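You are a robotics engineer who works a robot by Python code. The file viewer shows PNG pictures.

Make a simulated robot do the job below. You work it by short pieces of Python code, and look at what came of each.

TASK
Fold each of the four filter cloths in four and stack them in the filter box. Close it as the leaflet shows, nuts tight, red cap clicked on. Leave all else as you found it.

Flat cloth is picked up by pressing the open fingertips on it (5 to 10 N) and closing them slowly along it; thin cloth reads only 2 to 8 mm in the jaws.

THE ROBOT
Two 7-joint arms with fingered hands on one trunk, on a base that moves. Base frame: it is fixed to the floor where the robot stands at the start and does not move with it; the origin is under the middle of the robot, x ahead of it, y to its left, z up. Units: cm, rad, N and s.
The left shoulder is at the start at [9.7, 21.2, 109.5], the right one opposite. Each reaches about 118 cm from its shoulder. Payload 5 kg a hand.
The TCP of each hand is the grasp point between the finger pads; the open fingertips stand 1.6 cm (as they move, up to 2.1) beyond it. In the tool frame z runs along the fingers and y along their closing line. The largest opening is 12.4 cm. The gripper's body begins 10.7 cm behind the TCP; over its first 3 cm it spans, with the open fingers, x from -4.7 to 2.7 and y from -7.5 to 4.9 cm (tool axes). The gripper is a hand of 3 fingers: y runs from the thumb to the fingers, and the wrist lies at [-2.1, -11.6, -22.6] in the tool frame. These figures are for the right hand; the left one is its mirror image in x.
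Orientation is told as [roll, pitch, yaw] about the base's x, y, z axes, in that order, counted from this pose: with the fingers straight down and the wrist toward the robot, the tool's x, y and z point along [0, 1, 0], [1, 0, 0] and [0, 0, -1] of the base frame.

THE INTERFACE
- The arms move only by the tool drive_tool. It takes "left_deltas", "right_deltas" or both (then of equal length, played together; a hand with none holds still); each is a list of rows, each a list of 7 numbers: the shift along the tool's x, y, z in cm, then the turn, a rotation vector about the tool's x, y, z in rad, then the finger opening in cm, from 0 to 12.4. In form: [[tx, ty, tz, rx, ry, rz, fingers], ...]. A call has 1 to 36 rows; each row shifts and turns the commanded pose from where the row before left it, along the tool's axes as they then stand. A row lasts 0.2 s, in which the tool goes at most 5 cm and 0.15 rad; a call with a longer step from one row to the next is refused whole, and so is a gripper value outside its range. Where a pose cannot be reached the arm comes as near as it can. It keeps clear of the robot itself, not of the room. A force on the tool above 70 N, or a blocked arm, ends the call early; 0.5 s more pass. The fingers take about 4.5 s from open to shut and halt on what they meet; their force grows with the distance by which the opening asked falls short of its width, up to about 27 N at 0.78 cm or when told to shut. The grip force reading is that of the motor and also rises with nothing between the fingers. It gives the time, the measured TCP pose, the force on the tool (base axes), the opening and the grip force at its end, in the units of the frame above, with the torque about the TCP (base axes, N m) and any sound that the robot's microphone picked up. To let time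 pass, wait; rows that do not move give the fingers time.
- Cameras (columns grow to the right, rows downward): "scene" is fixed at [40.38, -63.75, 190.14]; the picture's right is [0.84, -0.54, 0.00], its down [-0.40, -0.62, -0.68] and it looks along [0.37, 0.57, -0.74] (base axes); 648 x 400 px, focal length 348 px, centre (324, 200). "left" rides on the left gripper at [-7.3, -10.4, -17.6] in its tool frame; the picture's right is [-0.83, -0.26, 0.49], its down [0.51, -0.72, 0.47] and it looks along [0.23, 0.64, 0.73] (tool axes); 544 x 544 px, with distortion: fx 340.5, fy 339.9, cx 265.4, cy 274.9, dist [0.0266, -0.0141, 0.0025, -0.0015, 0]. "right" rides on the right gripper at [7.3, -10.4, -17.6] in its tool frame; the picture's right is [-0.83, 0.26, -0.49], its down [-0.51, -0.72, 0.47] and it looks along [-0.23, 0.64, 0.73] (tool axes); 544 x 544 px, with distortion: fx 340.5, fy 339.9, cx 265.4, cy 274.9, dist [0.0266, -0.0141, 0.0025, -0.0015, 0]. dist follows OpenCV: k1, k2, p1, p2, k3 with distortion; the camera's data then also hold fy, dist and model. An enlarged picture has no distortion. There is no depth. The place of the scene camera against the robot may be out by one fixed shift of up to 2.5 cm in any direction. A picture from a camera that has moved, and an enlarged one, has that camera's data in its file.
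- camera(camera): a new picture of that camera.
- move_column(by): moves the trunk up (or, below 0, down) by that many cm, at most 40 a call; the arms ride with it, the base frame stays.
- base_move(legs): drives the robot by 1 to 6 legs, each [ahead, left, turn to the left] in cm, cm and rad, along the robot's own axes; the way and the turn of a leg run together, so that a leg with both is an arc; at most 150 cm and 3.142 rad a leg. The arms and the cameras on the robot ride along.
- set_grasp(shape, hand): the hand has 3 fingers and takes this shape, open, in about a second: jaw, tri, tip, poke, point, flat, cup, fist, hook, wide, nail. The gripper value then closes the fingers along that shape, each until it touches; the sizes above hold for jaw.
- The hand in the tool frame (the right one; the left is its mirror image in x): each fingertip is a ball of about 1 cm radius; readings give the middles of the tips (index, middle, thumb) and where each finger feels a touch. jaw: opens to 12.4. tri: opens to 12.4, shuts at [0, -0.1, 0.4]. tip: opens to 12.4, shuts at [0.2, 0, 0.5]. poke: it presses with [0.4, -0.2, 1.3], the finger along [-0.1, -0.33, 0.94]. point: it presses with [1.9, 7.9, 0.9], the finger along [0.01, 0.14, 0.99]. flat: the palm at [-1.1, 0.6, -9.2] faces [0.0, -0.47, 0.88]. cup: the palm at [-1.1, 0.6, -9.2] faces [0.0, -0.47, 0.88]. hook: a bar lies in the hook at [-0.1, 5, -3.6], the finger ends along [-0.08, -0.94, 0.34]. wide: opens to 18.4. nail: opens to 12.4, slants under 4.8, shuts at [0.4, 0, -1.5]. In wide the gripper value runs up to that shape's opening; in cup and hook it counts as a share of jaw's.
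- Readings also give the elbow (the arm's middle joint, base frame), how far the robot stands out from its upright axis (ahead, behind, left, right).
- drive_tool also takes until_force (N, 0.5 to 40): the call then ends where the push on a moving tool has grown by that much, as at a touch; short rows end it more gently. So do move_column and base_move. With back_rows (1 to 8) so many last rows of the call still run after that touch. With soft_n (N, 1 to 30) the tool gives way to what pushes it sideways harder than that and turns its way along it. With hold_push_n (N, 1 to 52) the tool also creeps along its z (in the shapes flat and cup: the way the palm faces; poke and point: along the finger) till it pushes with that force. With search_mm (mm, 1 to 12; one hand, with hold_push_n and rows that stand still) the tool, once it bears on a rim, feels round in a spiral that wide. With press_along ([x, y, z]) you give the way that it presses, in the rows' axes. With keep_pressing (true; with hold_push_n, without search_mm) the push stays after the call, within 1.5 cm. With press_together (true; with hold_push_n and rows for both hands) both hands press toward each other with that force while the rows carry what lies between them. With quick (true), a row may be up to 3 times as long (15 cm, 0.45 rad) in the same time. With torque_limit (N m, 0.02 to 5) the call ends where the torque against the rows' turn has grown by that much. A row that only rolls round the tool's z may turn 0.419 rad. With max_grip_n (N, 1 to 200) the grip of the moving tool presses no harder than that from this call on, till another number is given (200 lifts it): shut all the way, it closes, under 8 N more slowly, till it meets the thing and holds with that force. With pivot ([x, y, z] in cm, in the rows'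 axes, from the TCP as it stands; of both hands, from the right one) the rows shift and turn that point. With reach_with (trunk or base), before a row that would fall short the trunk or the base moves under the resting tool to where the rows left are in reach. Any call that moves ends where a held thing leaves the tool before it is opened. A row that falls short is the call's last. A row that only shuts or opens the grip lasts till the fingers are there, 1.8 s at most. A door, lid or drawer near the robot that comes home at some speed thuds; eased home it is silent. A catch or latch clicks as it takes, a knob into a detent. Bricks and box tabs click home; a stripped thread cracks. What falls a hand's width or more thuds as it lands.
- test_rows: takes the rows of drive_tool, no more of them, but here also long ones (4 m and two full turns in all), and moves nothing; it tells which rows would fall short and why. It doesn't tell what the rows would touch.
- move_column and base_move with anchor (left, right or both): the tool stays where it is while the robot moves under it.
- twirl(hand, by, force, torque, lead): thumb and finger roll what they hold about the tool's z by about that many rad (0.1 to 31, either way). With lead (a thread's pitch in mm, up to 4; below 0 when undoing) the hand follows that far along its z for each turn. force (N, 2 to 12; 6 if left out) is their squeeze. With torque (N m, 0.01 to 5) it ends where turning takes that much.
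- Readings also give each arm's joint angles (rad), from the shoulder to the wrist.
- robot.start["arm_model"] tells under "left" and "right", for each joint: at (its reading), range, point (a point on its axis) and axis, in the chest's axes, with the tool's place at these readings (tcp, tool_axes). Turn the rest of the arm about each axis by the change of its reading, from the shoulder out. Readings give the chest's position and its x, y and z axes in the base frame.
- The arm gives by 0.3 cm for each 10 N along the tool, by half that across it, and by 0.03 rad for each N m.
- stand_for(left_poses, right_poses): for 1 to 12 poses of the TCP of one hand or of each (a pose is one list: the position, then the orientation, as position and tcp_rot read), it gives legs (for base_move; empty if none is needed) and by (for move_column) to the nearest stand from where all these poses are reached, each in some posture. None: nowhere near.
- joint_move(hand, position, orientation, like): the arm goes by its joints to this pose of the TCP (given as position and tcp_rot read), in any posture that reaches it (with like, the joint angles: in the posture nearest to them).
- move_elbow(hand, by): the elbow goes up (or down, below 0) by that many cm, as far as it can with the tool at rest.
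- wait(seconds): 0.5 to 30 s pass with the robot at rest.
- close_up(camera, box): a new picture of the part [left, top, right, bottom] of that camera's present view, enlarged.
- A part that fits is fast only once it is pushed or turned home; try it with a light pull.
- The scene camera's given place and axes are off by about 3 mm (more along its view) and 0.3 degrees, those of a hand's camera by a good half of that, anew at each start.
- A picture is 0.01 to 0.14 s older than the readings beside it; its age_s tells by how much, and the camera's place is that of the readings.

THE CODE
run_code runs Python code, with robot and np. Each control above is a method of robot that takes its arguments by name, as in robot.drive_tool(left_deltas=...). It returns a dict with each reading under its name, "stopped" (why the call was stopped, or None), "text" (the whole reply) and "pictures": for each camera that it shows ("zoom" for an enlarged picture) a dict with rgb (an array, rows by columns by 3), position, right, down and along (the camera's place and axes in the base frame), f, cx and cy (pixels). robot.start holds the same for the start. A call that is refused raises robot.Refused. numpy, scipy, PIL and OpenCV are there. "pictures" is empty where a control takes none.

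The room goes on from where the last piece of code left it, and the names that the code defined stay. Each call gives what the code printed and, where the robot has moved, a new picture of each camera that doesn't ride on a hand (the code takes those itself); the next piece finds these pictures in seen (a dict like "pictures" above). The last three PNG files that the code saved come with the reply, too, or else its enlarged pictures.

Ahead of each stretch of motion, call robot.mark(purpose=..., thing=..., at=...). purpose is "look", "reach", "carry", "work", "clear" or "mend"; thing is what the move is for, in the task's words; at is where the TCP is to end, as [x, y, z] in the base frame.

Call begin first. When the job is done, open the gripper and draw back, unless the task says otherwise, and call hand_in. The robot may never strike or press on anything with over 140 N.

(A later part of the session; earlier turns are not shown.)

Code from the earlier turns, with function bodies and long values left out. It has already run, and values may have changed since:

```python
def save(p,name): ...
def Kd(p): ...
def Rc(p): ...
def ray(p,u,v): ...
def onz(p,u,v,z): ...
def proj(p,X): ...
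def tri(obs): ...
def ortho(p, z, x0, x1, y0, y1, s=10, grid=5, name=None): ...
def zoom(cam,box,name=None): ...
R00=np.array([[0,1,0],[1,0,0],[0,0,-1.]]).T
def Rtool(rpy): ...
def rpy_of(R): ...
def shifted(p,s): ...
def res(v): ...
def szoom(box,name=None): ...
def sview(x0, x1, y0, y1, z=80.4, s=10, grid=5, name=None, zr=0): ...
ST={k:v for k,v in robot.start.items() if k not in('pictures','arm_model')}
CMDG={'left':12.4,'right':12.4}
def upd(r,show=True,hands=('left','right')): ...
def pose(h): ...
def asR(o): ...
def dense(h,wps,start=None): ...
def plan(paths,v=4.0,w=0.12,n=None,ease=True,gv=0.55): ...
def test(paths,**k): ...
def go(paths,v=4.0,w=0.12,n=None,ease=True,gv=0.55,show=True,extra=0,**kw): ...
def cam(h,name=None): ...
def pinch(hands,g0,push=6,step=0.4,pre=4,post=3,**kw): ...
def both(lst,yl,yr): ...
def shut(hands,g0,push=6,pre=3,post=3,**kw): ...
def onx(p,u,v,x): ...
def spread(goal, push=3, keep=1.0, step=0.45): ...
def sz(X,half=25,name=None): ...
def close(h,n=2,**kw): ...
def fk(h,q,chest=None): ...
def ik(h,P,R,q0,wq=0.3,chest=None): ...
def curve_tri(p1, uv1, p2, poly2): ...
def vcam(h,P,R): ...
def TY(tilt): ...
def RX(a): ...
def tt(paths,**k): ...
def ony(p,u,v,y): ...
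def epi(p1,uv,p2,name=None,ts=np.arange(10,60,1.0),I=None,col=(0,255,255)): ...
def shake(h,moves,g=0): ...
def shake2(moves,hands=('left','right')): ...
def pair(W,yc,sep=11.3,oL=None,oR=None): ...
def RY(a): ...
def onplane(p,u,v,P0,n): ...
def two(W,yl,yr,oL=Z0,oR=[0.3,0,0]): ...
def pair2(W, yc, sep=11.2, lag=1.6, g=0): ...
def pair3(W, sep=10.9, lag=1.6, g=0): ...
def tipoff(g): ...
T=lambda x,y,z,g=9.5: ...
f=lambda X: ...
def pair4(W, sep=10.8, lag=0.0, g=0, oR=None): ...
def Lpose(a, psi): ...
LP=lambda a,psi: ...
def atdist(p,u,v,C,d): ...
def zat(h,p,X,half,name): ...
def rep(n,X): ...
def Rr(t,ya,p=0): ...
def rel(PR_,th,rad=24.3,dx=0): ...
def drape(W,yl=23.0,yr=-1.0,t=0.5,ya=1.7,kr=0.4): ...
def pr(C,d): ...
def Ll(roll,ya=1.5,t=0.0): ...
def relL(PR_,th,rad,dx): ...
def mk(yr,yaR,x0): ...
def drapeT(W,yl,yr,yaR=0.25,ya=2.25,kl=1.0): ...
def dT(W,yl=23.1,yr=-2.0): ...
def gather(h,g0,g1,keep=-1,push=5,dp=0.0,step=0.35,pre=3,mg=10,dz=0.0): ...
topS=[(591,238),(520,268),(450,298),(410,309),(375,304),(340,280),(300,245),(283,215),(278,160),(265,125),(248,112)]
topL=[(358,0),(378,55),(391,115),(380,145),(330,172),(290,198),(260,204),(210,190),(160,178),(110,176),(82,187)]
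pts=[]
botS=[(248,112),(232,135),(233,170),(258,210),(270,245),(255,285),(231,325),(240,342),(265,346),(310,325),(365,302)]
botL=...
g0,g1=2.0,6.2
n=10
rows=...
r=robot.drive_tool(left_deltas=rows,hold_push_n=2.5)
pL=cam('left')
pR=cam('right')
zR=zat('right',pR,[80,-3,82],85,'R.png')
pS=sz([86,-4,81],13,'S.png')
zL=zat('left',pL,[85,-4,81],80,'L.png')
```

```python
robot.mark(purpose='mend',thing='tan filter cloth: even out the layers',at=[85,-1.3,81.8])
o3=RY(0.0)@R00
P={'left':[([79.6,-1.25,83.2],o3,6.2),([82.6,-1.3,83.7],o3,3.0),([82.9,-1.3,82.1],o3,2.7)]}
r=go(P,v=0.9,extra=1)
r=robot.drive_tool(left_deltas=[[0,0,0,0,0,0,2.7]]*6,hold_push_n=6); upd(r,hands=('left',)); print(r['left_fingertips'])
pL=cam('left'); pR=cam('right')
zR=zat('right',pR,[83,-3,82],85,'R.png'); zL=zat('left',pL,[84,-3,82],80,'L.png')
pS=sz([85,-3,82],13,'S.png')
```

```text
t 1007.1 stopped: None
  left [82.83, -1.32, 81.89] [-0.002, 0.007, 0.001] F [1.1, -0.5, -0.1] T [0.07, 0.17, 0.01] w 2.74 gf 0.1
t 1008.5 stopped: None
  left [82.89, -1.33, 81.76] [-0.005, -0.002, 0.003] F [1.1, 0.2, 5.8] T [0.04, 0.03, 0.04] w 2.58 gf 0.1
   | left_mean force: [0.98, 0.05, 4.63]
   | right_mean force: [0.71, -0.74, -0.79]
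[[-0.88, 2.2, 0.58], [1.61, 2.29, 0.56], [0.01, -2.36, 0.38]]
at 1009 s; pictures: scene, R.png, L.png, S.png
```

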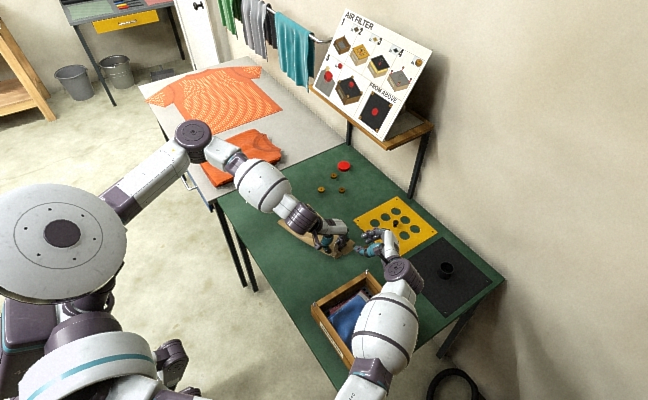

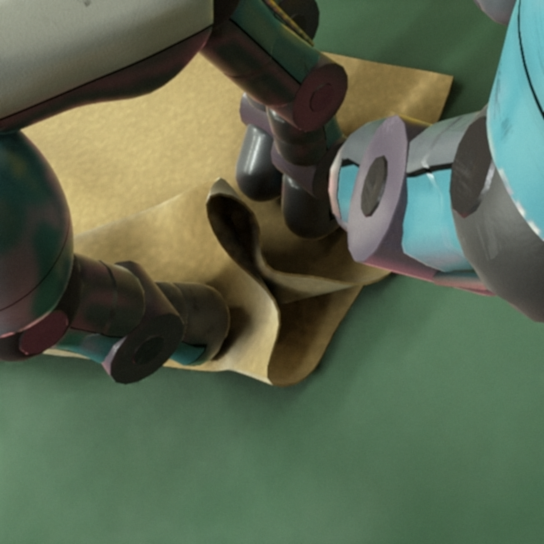

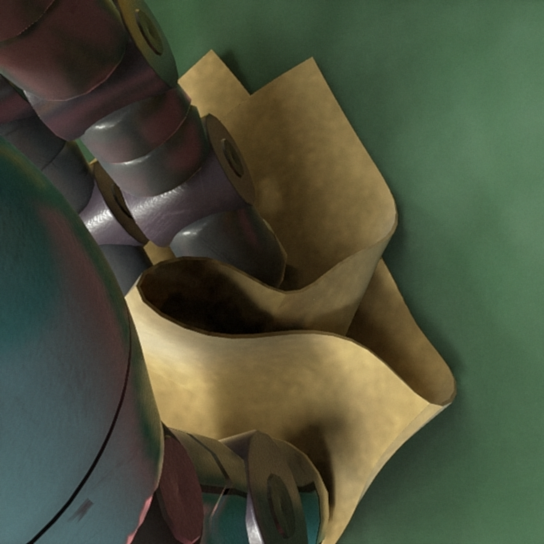

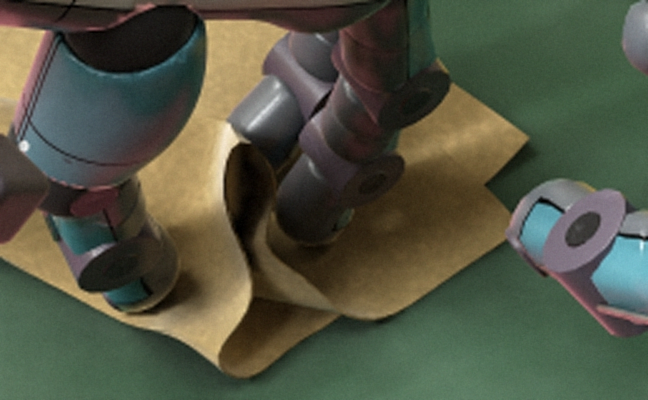

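```python
rows=[[0,0,0,-0.009,0,0,2.7]]*2+[[0,0,0,0,0,0,2.7]]*3
r=robot.drive_tool(left_deltas=rows,hold_push_n=7); upd(r,hands=('left',))
g0,g1=2.7,4.9; n=6
rows=[[0,float((g1-g0)/n/2),0,0.0008,0,0,float(g0+(g1-g0)*(i+1)/n)] for i in range(n)]+[[0,0,0,0,0,0,g1]]*2
r=robot.drive_tool(left_deltas=rows,hold_push_n=7); CMDG['left']=g1; upd(r,hands=('left',)); print(r['left_fingertips'])
pL=cam('left'); pR=cam('right')
zR=zat('right',pR,[83,-3,82],85,'R.png'); zL=zat('left',pL,[85,-3,82],80,'L.png')
pS=sz([85,-3,82],13,'S.png')
```

```text
t 1010.1 stopped: None
  left [82.79, -1.31, 81.79] [-0.005, -0.012, 0.003] F [1.8, 0.1, 7.9] T [0.11, 0.3, 0.03] w 2.55 gf 0.1
   | left_mean force: [1.35, -0.27, 7.25]
   | right_mean force: [0.71, -0.75, -0.77]
t 1012.2 stopped: None
  left [83.91, -1.36, 81.62] [-0.007, -0.007, 0.002] F [1.7, -0.6, 5.3] T [0.05, 0.11, 0.02] w 4.41 gf 4.4
   | left_mean force: [1.13, -0.78, 6.78]
   | right_mean force: [0.74, -0.7, -0.75]
[[-0.93, 2.79, 0.35], [1.58, 3.04, 0.38], [0.0, -2.66, 0.22]]
at 1012 s; pictures: scene, R.png, L.png, S.png
```

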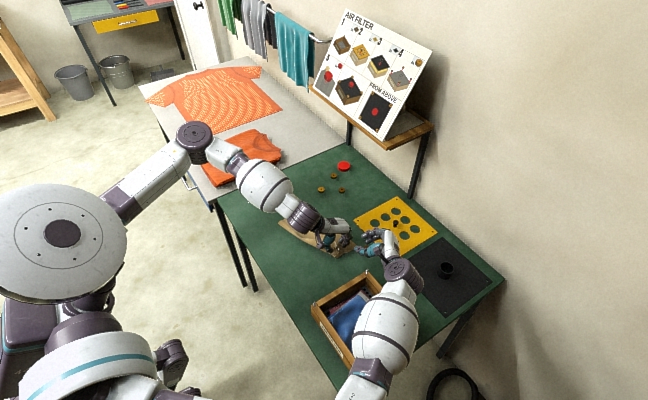

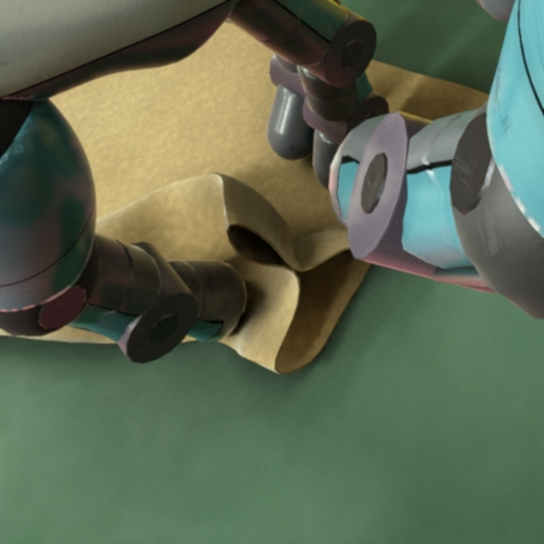

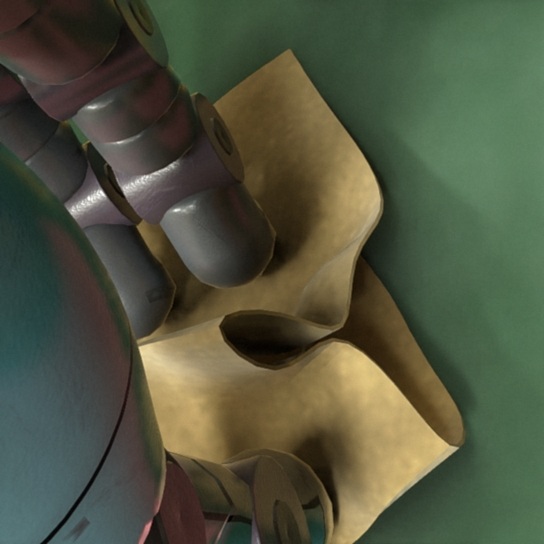

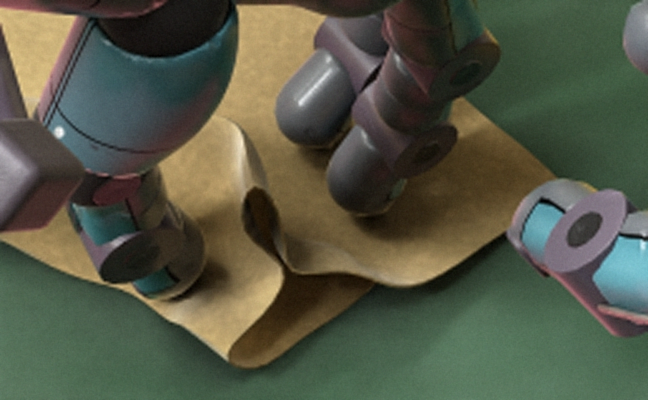

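```python
print('top',onz(zL,290,49,80.6))
g0,g1=4.9,7.0; n=6
rows=[[0,float((g1-g0)/n/2),0,0.0,0,0,float(g0+(g1-g0)*(i+1)/n)] for i in range(n)]+[[0,0,0,0,0,0,g1]]*2
r=robot.drive_tool(left_deltas=rows,hold_push_n=7); CMDG['left']=g1; upd(r,hands=('left',)); print(r['left_fingertips'])
pL=cam('left'); pR=cam('right')
zR=zat('right',pR,[83,-3,82],85,'R.png'); zL=zat('left',pL,[86,-3,82],90,'L.png')
pS=sz([86,-3,82],14,'S.png')
```

```text
top [91.   -4.69 80.6 ]
t 1014.6 stopped: None
  left [84.86, -1.31, 81.66] [-0.005, -0.01, 0.003] F [0.2, -0.8, 5.1] T [0.14, 0.26, 0.03] w 6.84 gf 3.1
   | left_mean force: [0.7, -0.61, 4.94]
   | left_touch: [-, -, [-0.53, -4.86, 1.43]]
   | right_mean force: [0.77, -0.67, -0.75]
[[-0.73, 4.4, 0.48], [1.54, 4.45, 0.39], [0.02, -4.41, 0.32]]
at 1015 s; pictures: scene, R.png, L.png, S.png
```

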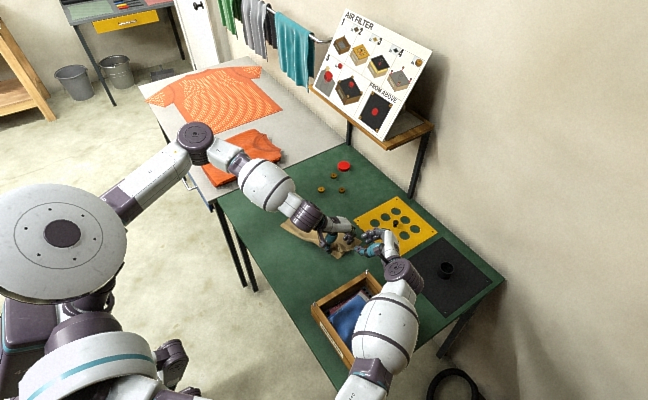

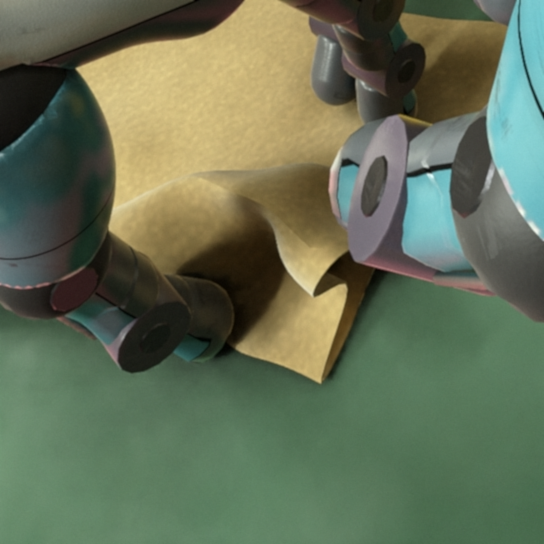

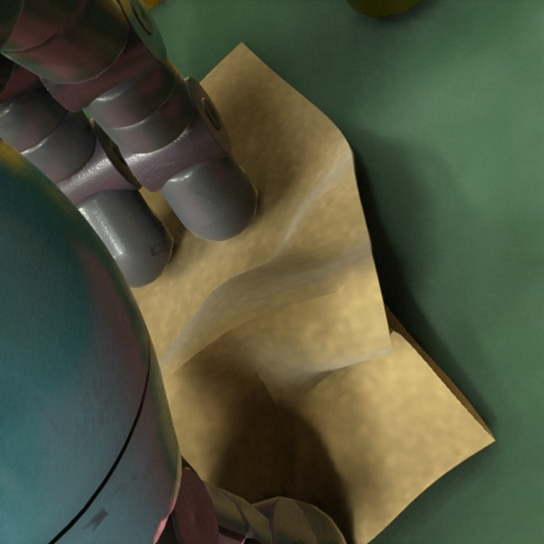

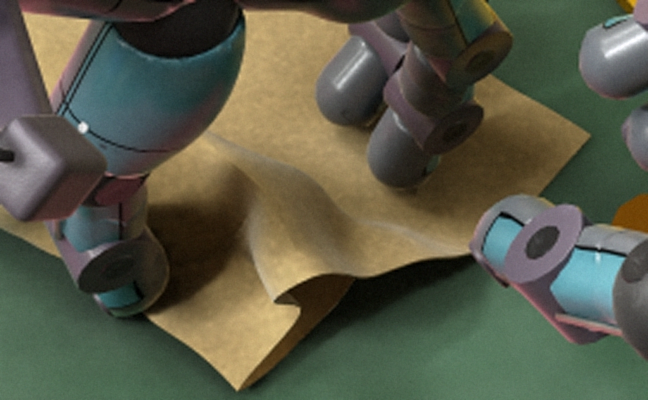

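```python
P0=tri([(pS,241,391),(zR,322,384),(zL,495,439)]); P1=tri([(pS,300,308),(zR,347,284),(zL,394,331)]); P2=tri([(pS,275,300),(zR,314,296),(zL,391,349)])
print(P0,P1,P2)
topL=[(391,349),(385,310),(372,255),(360,200),(353,155),(335,125),(290,85),(243,42)]
pts=[P0[0],P1[0],P2[0]]
for uv in [(300,283),(330,273),(365,277),(400,268),(440,258),(470,255)]:
    X=curve_tri(pS,uv,zL,topL); print(uv,X); pts.append(X[0])
C=tri([(pS,591,135),(zL,243,42)]); print(C); pts.append(C[0]); pts=np.array(pts); d=np.linalg.norm(np.diff(pts,axis=0),axis=1); print(d.round(1),d.sum())
ridgeL=[(372,250),(300,265),(240,280),(200,315),(165,370)]
for uv in [(330,200),(290,170),(250,150),(215,135)]: print('ridge',curve_tri(pS,uv,zL,ridgeL))
PL,RL=pose('left'); print([ (PL+RL@np.array(t)).round(2) for t in ST['left_fingertips']])
```

```text
(array([81.55, -5.38, 80.29]), [0.04, 0.09, 0.06]) (array([84.01, -4.58, 81.06]), [0.11, 0.08, 0.07]) (array([83.14, -4.63, 82.16]), [0.1, 0.06, 0.06])
(300, 283) (array([83.4, -5.1, 83.4]), 0.01, array([383., 303.]))
(330, 273) (array([84.2, -5.2, 83.3]), 0.01, array([374., 264.]))
(365, 277) (array([85.6, -5. , 81.8]), 0.0, array([370., 246.]))
(400, 268) (array([86.6, -5.1, 81.5]), 0.0, array([362., 209.]))
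(440, 258) (array([87.8, -5.3, 81.2]), 0.0, array([355., 170.]))
(470, 255) (array([88.9, -5.3, 80.5]), 0.0, array([352., 152.]))
(array([93.89, -3.88, 80.44]), [0.01, 0.01])
[2.7 1.4 1.4 0.8 2.1 1.  1.3 1.3 5.2] 17.11898915525782
ridge (array([86.1, -2.7, 82. ]), 0.0, array([260., 275.]))
ridge (array([85.2, -2.1, 83.3]), 0.0, array([215., 302.]))
ridge (array([84.9, -0.7, 82.7]), 0.0, array([174., 356.]))
ridge (array([83.2, -1.5, 85.5]), 0.17, array([165., 370.]))
[array([89.27, -2.03, 81.23]), array([89.31,  0.24, 81.31]), array([80.45, -1.3 , 81.3 ])]
at 1015 s; pictures: none, as the robot has not moved
```

```python
robot.mark(purpose='work',thing='tan filter cloth crease: pinch',at=[83.4,-2.3,81.7])
o4=Rtool([0,-0.012,0.25])
P={'left':[([84.6,-1.4,84.2],Rtool([0,0,0.05]),6.6),([82.8,-2.3,85.3],o4,4.0),([82.4,-2.5,84.6],o4,3.6),([82.4,-2.5,82.0],o4,3.6)]}
r=go(P,v=1.0,extra=1)
r=robot.drive_tool(left_deltas=[[0,0,0,0,0,0,3.6]]*6,hold_push_n=6); upd(r,hands=('left',)); print(r['left_fingertips'])
pL=cam('left'); pR=cam('right')
zR=zat('right',pR,[83,-3,82],85,'R.png'); zL=zat('left',pL,[84,-3,82],80,'L.png')
pS=sz([85,-3,82],12,'S.png')
```

```text
t 1018.4 stopped: None
  left [82.47, -2.49, 81.78] [-0.002, -0.009, 0.246] F [1.0, -0.6, -0.2] T [0.12, 0.13, 0.05] w 3.46 gf 0.1
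t 1020.1 stopped: None
  left [82.46, -2.52, 81.64] [-0.003, -0.005, 0.246] F [0.1, 0.2, 4.0] T [0.07, 0.25, 0.01] w 3.91 gf 0.0
   | left_mean force: [0.63, -0.09, 4.97]
   | left_touch: [-, -, [-0.46, -3.3, 1.61]]
   | right_mean force: [0.92, -0.82, -0.74]
[[-0.77, 2.69, 0.38], [1.49, 2.76, 0.4], [0.02, -2.9, 0.25]]
at 1020 s; pictures: scene, R.png, L.png, S.png
```

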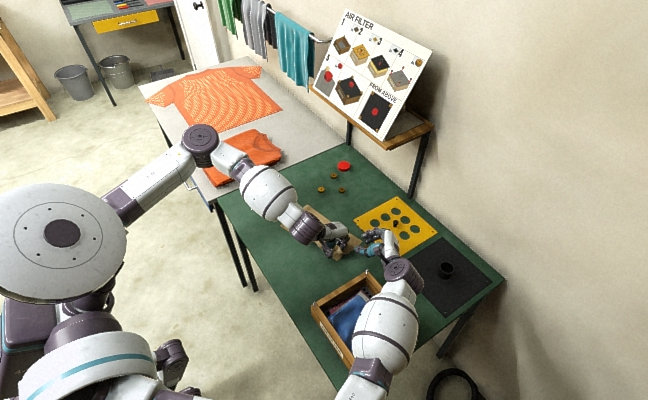

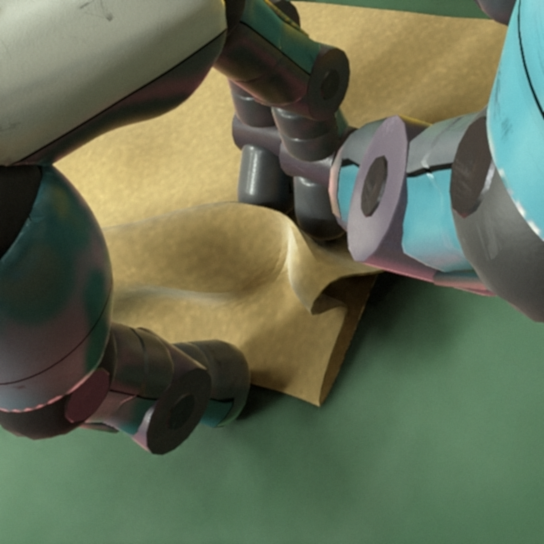

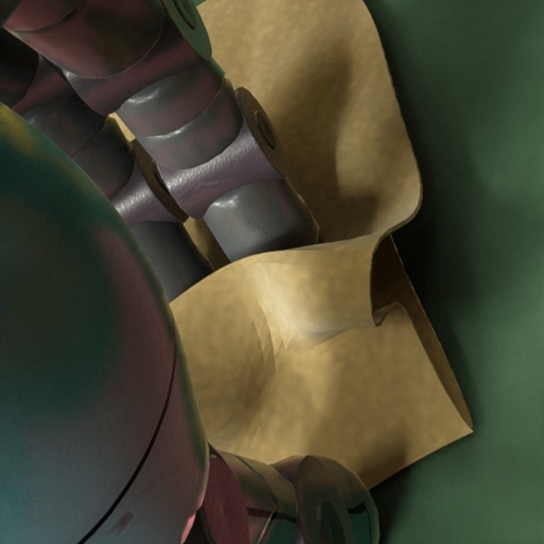

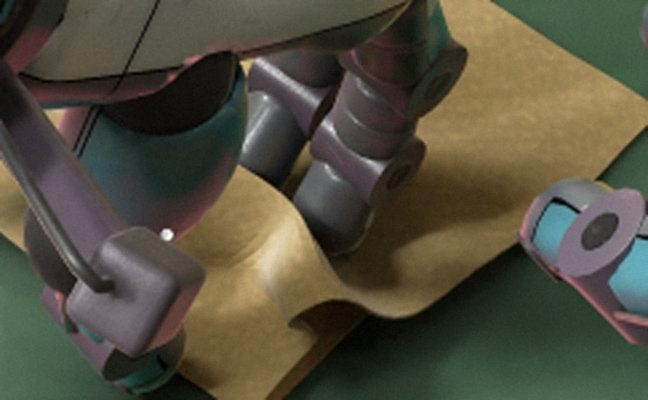

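```python
robot.mark(purpose='mend',thing='tan filter cloth: even out the layers',at=[85.5,-1.8,81.7])
ey=Rtool([0,0,0.25])[:,1]; G0=np.array([82.46,-2.5,0])
o5=Rtool([0,-0.014,0.25])
P={'left':[(G0+[0,0,82.9],o5,3.6),(G0+ey*1.3+[0,0,83.2],o5,2.6),(G0+ey*1.5+[0,0,82.0],o5,2.6)]}
r=go(P,v=0.7,extra=1,show=False)
r=robot.drive_tool(left_deltas=[[0,0,0,0,0,0,2.6]]*6,hold_push_n=7); upd(r,hands=('left',))
g0,g1=2.6,6.4; n=10
rows=[[0,float((g1-g0)/n/2),0,0.0005,0,0,float(g0+(g1-g0)*(i+1)/n)] for i in range(n)]+[[0,0,0,0,0,0,g1]]*2
r=robot.drive_tool(left_deltas=rows,hold_push_n=7); CMDG['left']=g1; upd(r,hands=('left',)); print(r['left_fingertips'])
pL=cam('left'); pR=cam('right')
zR=zat('right',pR,[84,-3,82],85,'R.png'); zL=zat('left',pL,[88,-3,82],100,'L.png')
pS=sz([88,-3,82],15,'S.png')
```

```text
t 1023.5 stopped: None
  left [83.97, -2.08, 81.77] [0.002, -0.014, 0.255] F [1.9, -0.5, 7.0] T [0.03, 0.3, 0.05] w 2.58 gf 0.0
   | left_mean force: [1.55, -0.53, 6.04]
   | right_mean force: [0.81, -0.84, -0.79]
t 1026.4 stopped: None
  left [85.71, -1.67, 81.73] [0.0, -0.009, 0.253] F [-0.9, -0.7, 8.3] T [-0.03, 0.49, 0.02] w 6.08 gf 5.2
   | left_mean force: [0.37, -0.22, 6.86]
   | right_mean force: [0.78, -0.81, -0.78]
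[[-0.82, 3.66, 0.49], [1.59, 4.0, 0.6], [0.0, -4.24, 0.35]]
at 1027 s; pictures: scene, R.png, L.png, S.png
```

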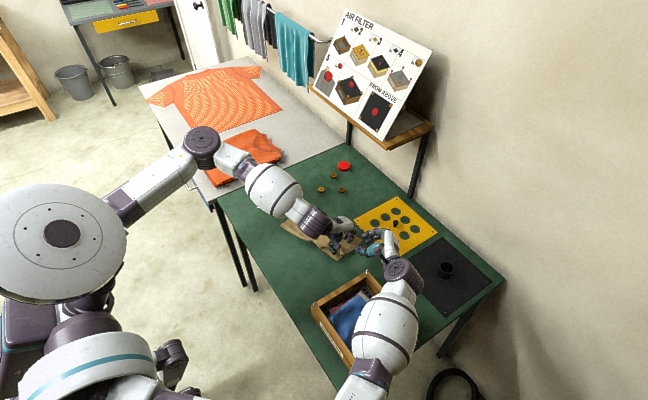

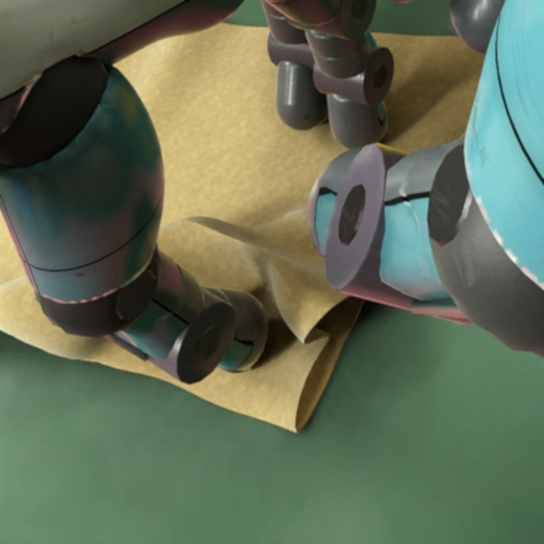

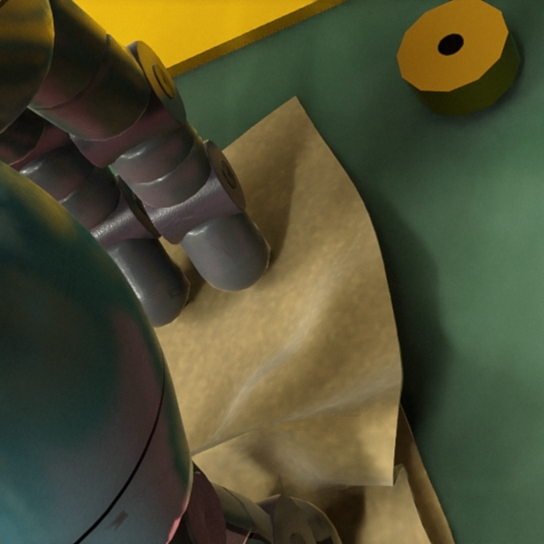

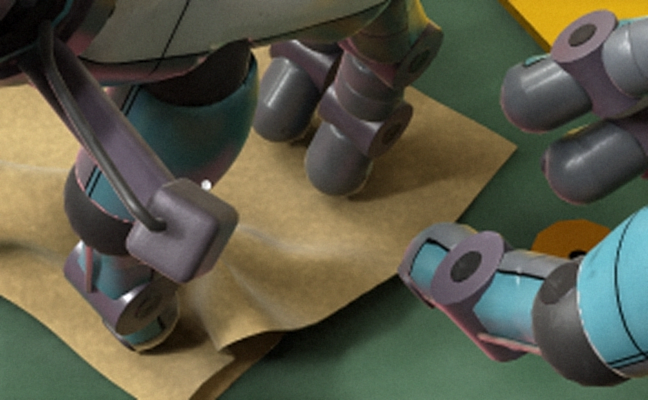

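```python
pS=sz([86,-4,81],16,'S.png'); zL=zoom('left',[230,330,444,544],'L.png')
```

```text
at 1027 s; pictures: S.png, L.png
```

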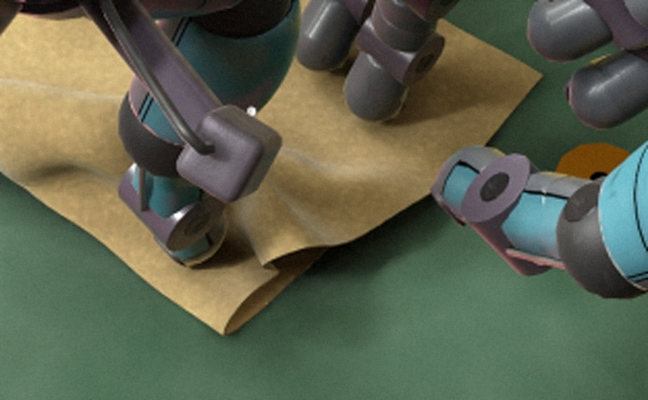

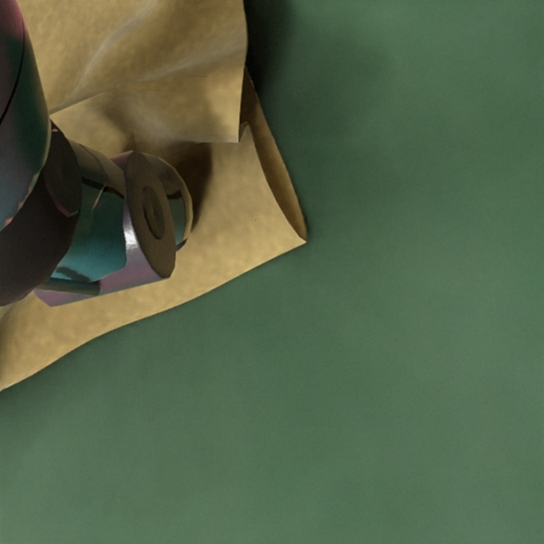

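```python
PL,RL=pose('left')
robot.mark(purpose='work',thing='tan filter cloth: gather both layers',at=[86,-1.7,81.7])
o6=Rtool([0,-0.005,0.25]); G=PL-ey*1.6; G[2]=82.0
P={'left':[(PL+[0,0,1.0],o6,6.2),(G+[0,0,0.9],o6,5.3),(G,o6,5.3)]}
r=go(P,v=0.7,extra=1,show=False)
r=robot.drive_tool(left_deltas=[[0,0,0,0,0,0,5.3]]*7,hold_push_n=9,max_grip_n=12); upd(r,hands=('left',)); print(r['left_fingertips'])
r=gather('left',5.3,2.4,keep=-1,push=9,pre=1,dp=0.0,dz=0.1,mg=14)
pL=cam('left'); pR=cam('right')
zR=zat('right',pR,[85,-3,82],85,'R.png'); zL=zat('left',pL,[86,-3,82],90,'L.png')
pS=sz([87,-3,82],14,'S.png')
```

```text
t 1030.5 stopped: None
  left [84.28, -1.97, 81.74] [-0.002, -0.01, 0.253] F [1.2, 0.6, 9.2] T [0.02, 0.16, 0.03] w 5.24 gf 0.0
   | left_mean force: [1.81, -0.01, 8.43]
   | right_mean force: [0.51, -0.56, -0.84]
[[-0.9, 3.59, 0.59], [1.5, 3.61, 0.53], [0.0, -3.83, 0.37]]
t 1033.4 stopped: None
  left [85.67, -1.61, 81.48] [0.002, -0.016, 0.251] F [1.7, -0.2, 8.4] T [0.11, 0.17, 0.06] w 2.05 gf 2.6
   | left_mean force: [1.98, -0.04, 6.73]
   | left_touch: [-, -, [-0.58, -1.45, 1.42]]
   | right_mean force: [0.69, -0.54, -0.81]
[[-0.8, 1.55, 0.32], [1.46, 1.8, 0.33], [-0.08, -1.05, 0.1]] [None, None, [-0.58, -1.45, 1.42]]
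at 1034 s; pictures: scene, R.png, L.png, S.png
```

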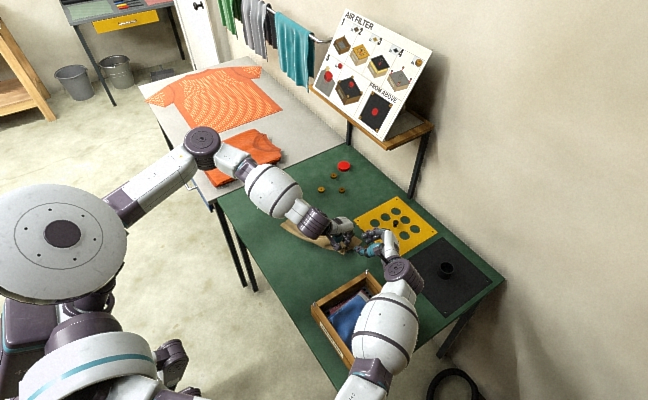

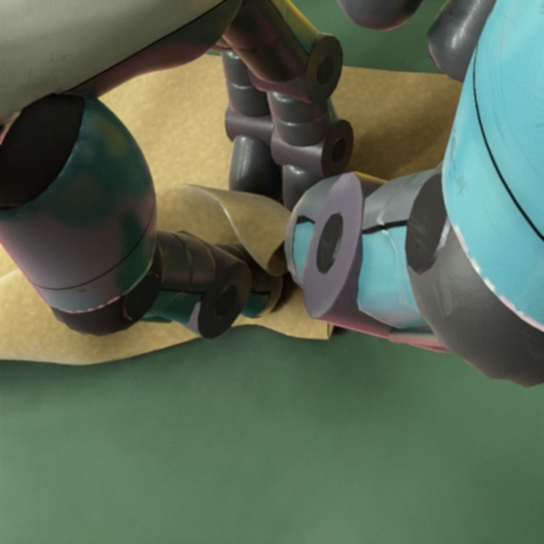

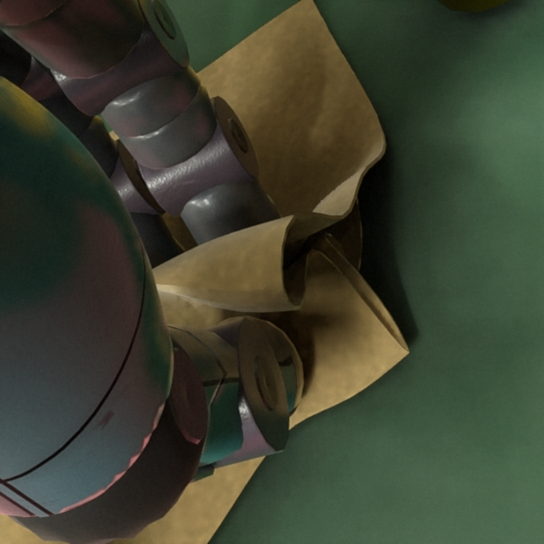

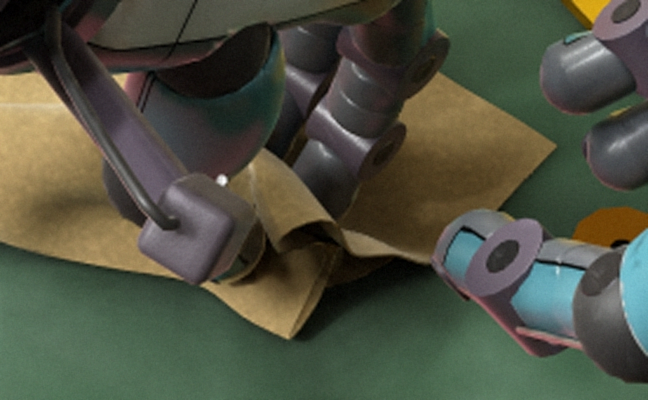

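```python
robot.mark(purpose='mend',thing='tan filter cloth: draw the pleat out',at=[84.2,-2,81.7])
def slide(h,g0,g1,keep,push=6,dp=0.0,step=0.38):
    n=int(np.ceil(abs(g1-g0)/step)); d=(g1-g0)/n
    rows=[[0,float(keep*d/2),0,float(dp/n),0,0,float(g0+d*(i+1))] for i in range(n)]+[[0,0,0,0,0,0,g1]]*3
    r=robot.drive_tool(**{h+'_deltas':rows},hold_push_n=push); CMDG[h]=g1; upd(r,hands=(h,)); print('   ',r[h+'_fingertips']); return r
r=slide('left',2.2,5.5,-1,push=6,dp=0.006)
pL=cam('left'); pR=cam('right')
zR=zat('right',pR,[85,-3,82],85,'R.png'); zL=zat('left',pL,[86,-3,82],100,'L.png')
pS=sz([87,-3,82],15,'S.png')
```

```text
t 1036.7 stopped: None
  left [84.09, -2.05, 81.59] [0.0, -0.007, 0.253] F [2.2, -0.8, 4.4] T [0.1, 0.26, 0.06] w 4.29 gf 3.3
   | left_mean force: [1.51, -0.49, 5.89]
   | right_mean force: [0.68, -0.57, -0.74]
    [[-0.74, 2.69, 0.43], [1.48, 3.2, 0.39], [-0.06, -2.6, 0.18]]
at 1037 s; pictures: scene, R.png, L.png, S.png
```

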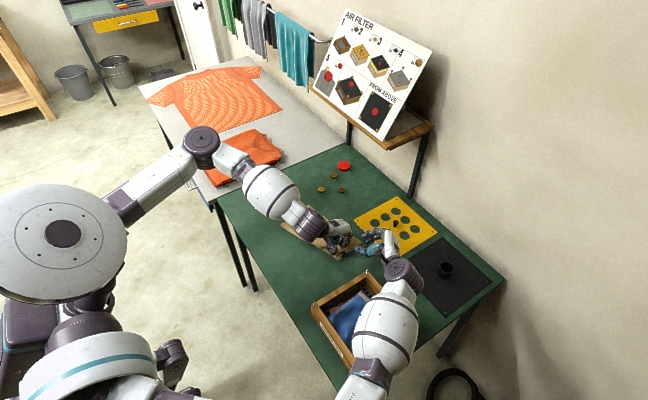

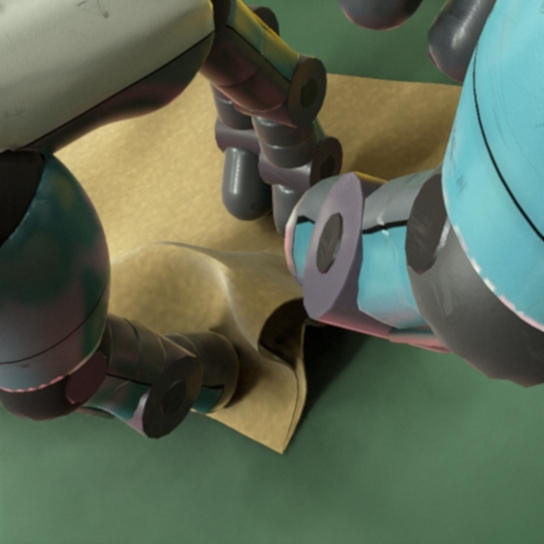

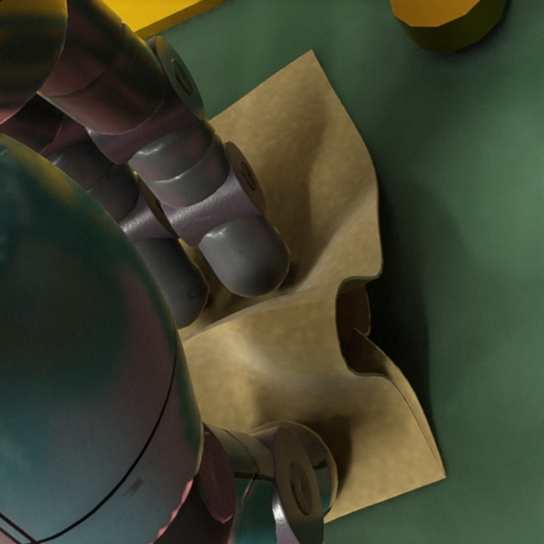

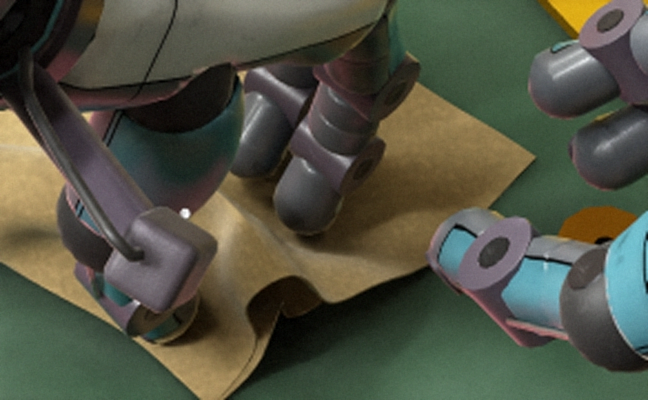

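```python
zL=zat('left',pL,[84.5,-4.5,81.5],40,'L.png'); pS=sz([84.5,-4.5,81.5],6,'S.png'); zR=zat('right',pR,[83.5,-4.5,81.5],35,'R.png')
```

```text
at 1037 s; pictures: L.png, S.png, R.png
```

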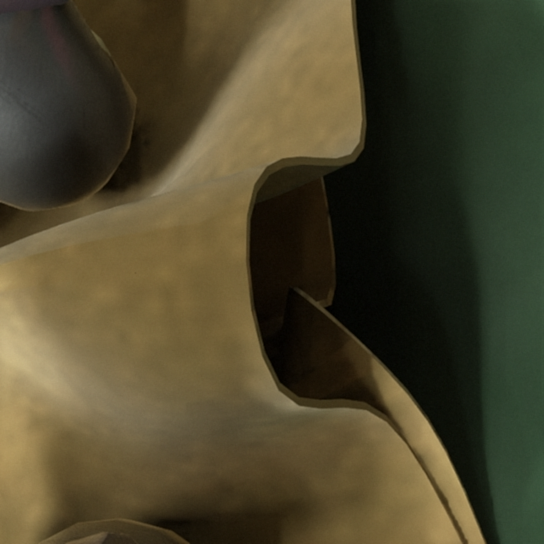

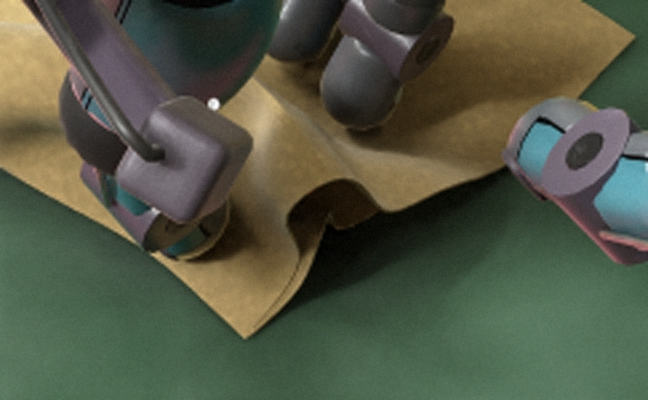

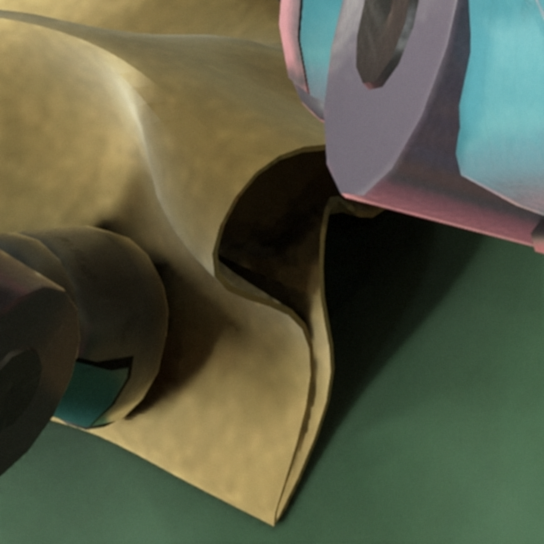

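```python
def bal(h,r,T0=0.15):
    F=r[h+'_mean force'][2]; T=r[h+'_wrist_torque'][1]-T0; d=(r[h+'_fingertips'][0][1]-r[h+'_fingertips'][2][1])/2+0.4
    return float(np.clip(0.5+T/(max(F,2)*d*0.01)/2,-0.5,1.5))   # share on the thumb
g=5.5
for g1 in (6.6,7.8,9.0):
    r=slide('left',g,g1,1 if g1>7 else 0.3,push=5,dp=0.003 if g==5.5 else dp); g=g1
    s=bal('left',r); dp=float(np.clip((s-0.6)*0.012,-0.006,0.006)); print('share',round(s,2),dp)
pL=cam('left'); pR=cam('right')
zR=zat('right',pR,[85,-3,82],85,'R.png'); zL=zat('left',pL,[88,-3,82],115,'L.png')
pS=sz([88,-3,82],17,'S.png')
```

```text
t 1038.6 stopped: None
  left [84.14, -2.0, 81.63] [0.005, 0.0, 0.253] F [0.4, -0.5, 4.9] T [0.04, 0.25, 0.01] w 5.93 gf 0.0
   | left_mean force: [0.24, -0.75, 4.79]
   | left_touch: [-, -, [-0.55, -4.02, 1.62]]
   | right_mean force: [0.67, -0.56, -0.69]
    [[-0.86, 3.73, 0.47], [1.51, 4.19, 0.38], [-0.03, -3.55, 0.32]]
share 0.76 0.0019005188201492384
t 1040.7 stopped: None
  left [84.8, -1.83, 81.67] [0.007, -0.009, 0.252] F [1.7, -1.2, 5.4] T [0.2, -0.04, -0.01] w 7.9 gf 0.2
   | left_mean force: [0.45, -1.04, 5.04]
   | right_mean force: [0.68, -0.55, -0.67]
    [[-0.86, 4.76, 0.52], [1.56, 5.02, 0.5], [0.02, -4.94, 0.25]]
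share 0.14 -0.0055083900226757364
t 1042.2 stopped: None
  left [85.34, -1.72, 81.65] [0.007, -0.009, 0.253] F [0.1, -1.4, 5.3] T [0.22, -0.14, 0.02] w 9.04 gf 0.0
   | left_mean force: [-0.08, -0.62, 4.58]
   | right_mean force: [0.65, -0.54, -0.68]
    [[-0.91, 5.37, 0.49], [1.43, 5.69, 0.5], [-0.03, -5.69, 0.37]]
share -0.03 -0.006
at 1042 s; pictures: scene, R.png, L.png, S.png
```

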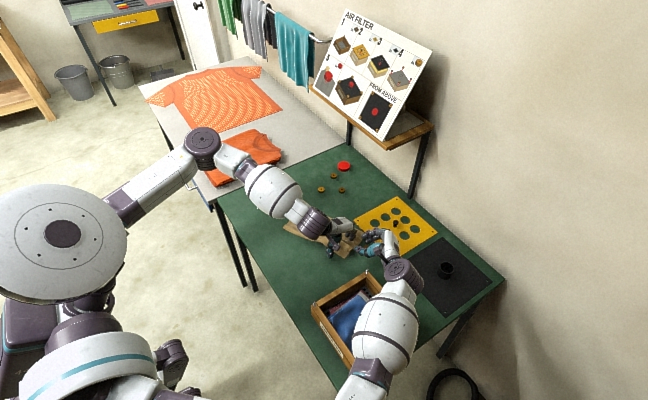

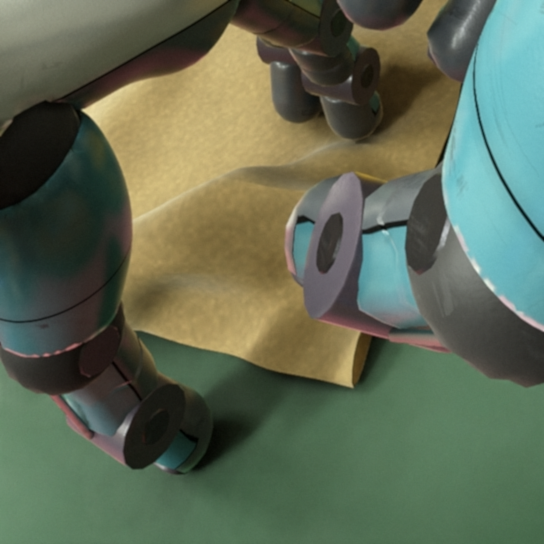

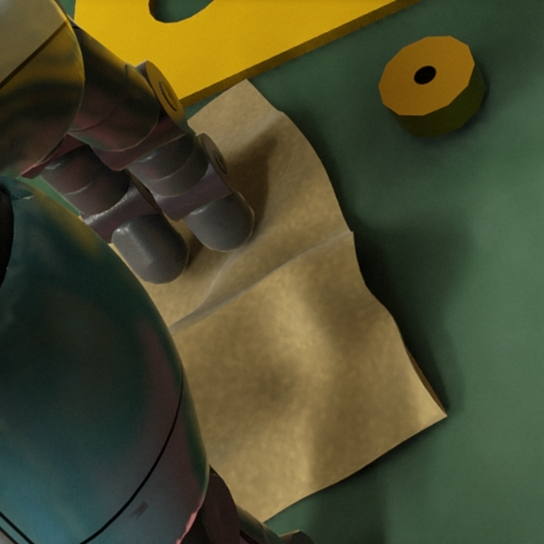

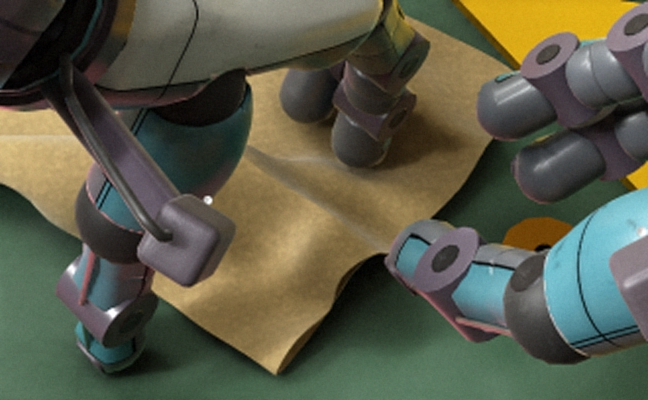

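```python
N=tri([(pS,277,375),(zR,353,388),(zL,447,416)]); print(N)
C=onz(zL,246,79,80.6); print('corner',C)
topL=[(447,416),(425,390),(405,350),(392,315),(368,290),(355,255),(352,232),(335,195),(315,150),(285,112),(246,79)]
pts=[N[0]]
for uv in [(295,340),(328,312),(345,278),(362,260),(385,253)]:
    X=curve_tri(pS,uv,zL,topL); print(uv,X); pts.append(X[0])
for uv in [(455,198),(475,165),(495,140)]:
    X=curve_tri(pS,uv,zL,topL); print(uv,X); pts.append(X[0])
pts.append(C); pts=np.array(pts); d=np.linalg.norm(np.diff(pts,axis=0),axis=1); print(d.round(1),d.sum(),np.linalg.norm(C-N[0]))
for uv in [(352,232),(300,258),(250,280),(180,325)]: print('ridge',curve_tri(zL,uv,pS,[(390,255),(340,212),(300,185),(250,150)]))
print('crease',[onz(zL,*uv,80.7) for uv in [(400,440),(340,478),(270,520)]])
sview(66,104,-14,32,z=80.55,s=15,name='R.png')
```

```text
(array([83.85, -6.46, 80.17]), [0.06, 0.14, 0.08])
corner [97.05 -1.86 80.6 ]
(295, 340) (array([84.6, -6.3, 81.2]), 0.01, array([418., 375.]))
(328, 312) (array([86.1, -5.9, 81. ]), 0.01, array([395., 324.]))
(345, 278) (array([87. , -5.5, 81.7]), 0.01, array([366., 286.]))
(362, 260) (array([87.6, -5.5, 82.2]), 0.01, array([356., 256.]))
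(385, 253) (array([88.8, -5.2, 81.3]), 0.0, array([353., 237.]))
(455, 198) (array([92.5, -4.1, 80.2]), 0.01, array([322., 165.]))
(475, 165) (array([93.4, -3.9, 81. ]), 0.01, array([300., 131.]))
(495, 140) (array([94.7, -3.3, 80.8]), 0.01, array([283., 111.]))
[1.3 1.6 1.2 0.8 1.5 4.  1.2 1.4 2.8] 15.819559566116158 13.991646194788686
ridge (array([88.6, -5.4, 81.9]), 0.01, array([384., 250.]))
ridge (array([88.4, -3.8, 81.8]), 0.0, array([348., 219.]))
ridge (array([87.4, -2.9, 83.1]), 0.01, array([308., 191.]))
ridge (array([86.9, -0.6, 82.8]), 0.01, array([252., 151.]))
crease [array([83.29, -5.44, 80.7 ]), array([82.69, -3.8 , 80.7 ]), array([82.03, -1.81, 80.7 ])]
at 1042 s; pictures: R.png
```

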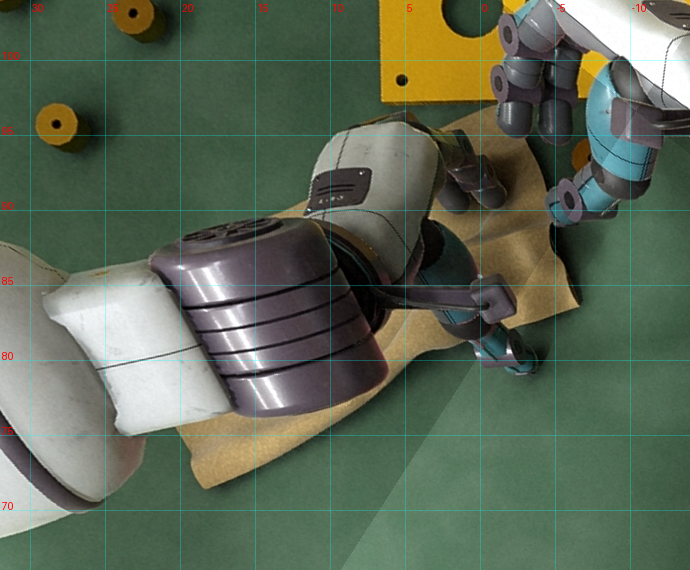

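```python
robot.mark(purpose='work',thing='tan filter cloth crease: pinch',at=[85.4,-3.5,81.7])
o7=Rtool([0,-0.012,0.33]); PL,RL=pose('left'); G=np.array([84.35,-3.85,82.0])
P={'left':[(PL+[-0.2,0,2.3],RL,8.6),(G+[0,0.3,3.2],o7,4.0),(G+[0,0,2.6],o7,3.3),(G,o7,3.3)],
   'right':[([88,-12.5,94],[0.9,0,0.42],3.4),([89,-13.5,94.5],[0.9,0,0.45],3.4),([89.5,-14,94.7],[0.9,0,0.47],3.4),([90,-14.2,95],[0.9,0,0.5],3.4)]}
r=go(P,v=1.0,extra=1)
r=robot.drive_tool(left_deltas=[[0,0,0,0,0,0,3.3]]*6,hold_push_n=7,max_grip_n=10); upd(r,hands=('left',)); print(r['left_fingertips'])
pL=cam('left'); pR=cam('right')
zR=zat('right',pR,[85,-4,82],70,'R.png'); zL=zat('left',pL,[85,-4,82],70,'L.png')
pS=sz([86,-4,82],10,'S.png')
```

```text
t 1046.5 stopped: None
  left [84.35, -3.79, 81.76] [-0.004, -0.005, 0.33] F [1.3, -0.6, 1.5] T [0.09, 0.08, 0.04] w 3.27 gf 0.2
  right [90.0, -14.27, 94.94] [0.899, 0.0, 0.508] F [0.6, -0.7, -0.7] T [0.12, 0.09, 0.06] w 3.46 gf 0.1
t 1047.8 stopped: None
  left [84.37, -3.79, 81.74] [-0.005, -0.01, 0.332] F [1.4, 0.4, 8.1] T [0.08, 0.04, 0.07] w 3.08 gf 0.1
   | left_mean force: [0.86, 0.22, 6.12]
   | left_touch: [-, -, [-0.52, -3.17, 1.68]]
   | right_mean force: [0.69, -0.69, -0.76]
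[[-0.85, 2.54, 0.49], [1.46, 2.61, 0.51], [0.0, -2.69, 0.35]]
at 1048 s; pictures: scene, R.png, L.png, S.png
```

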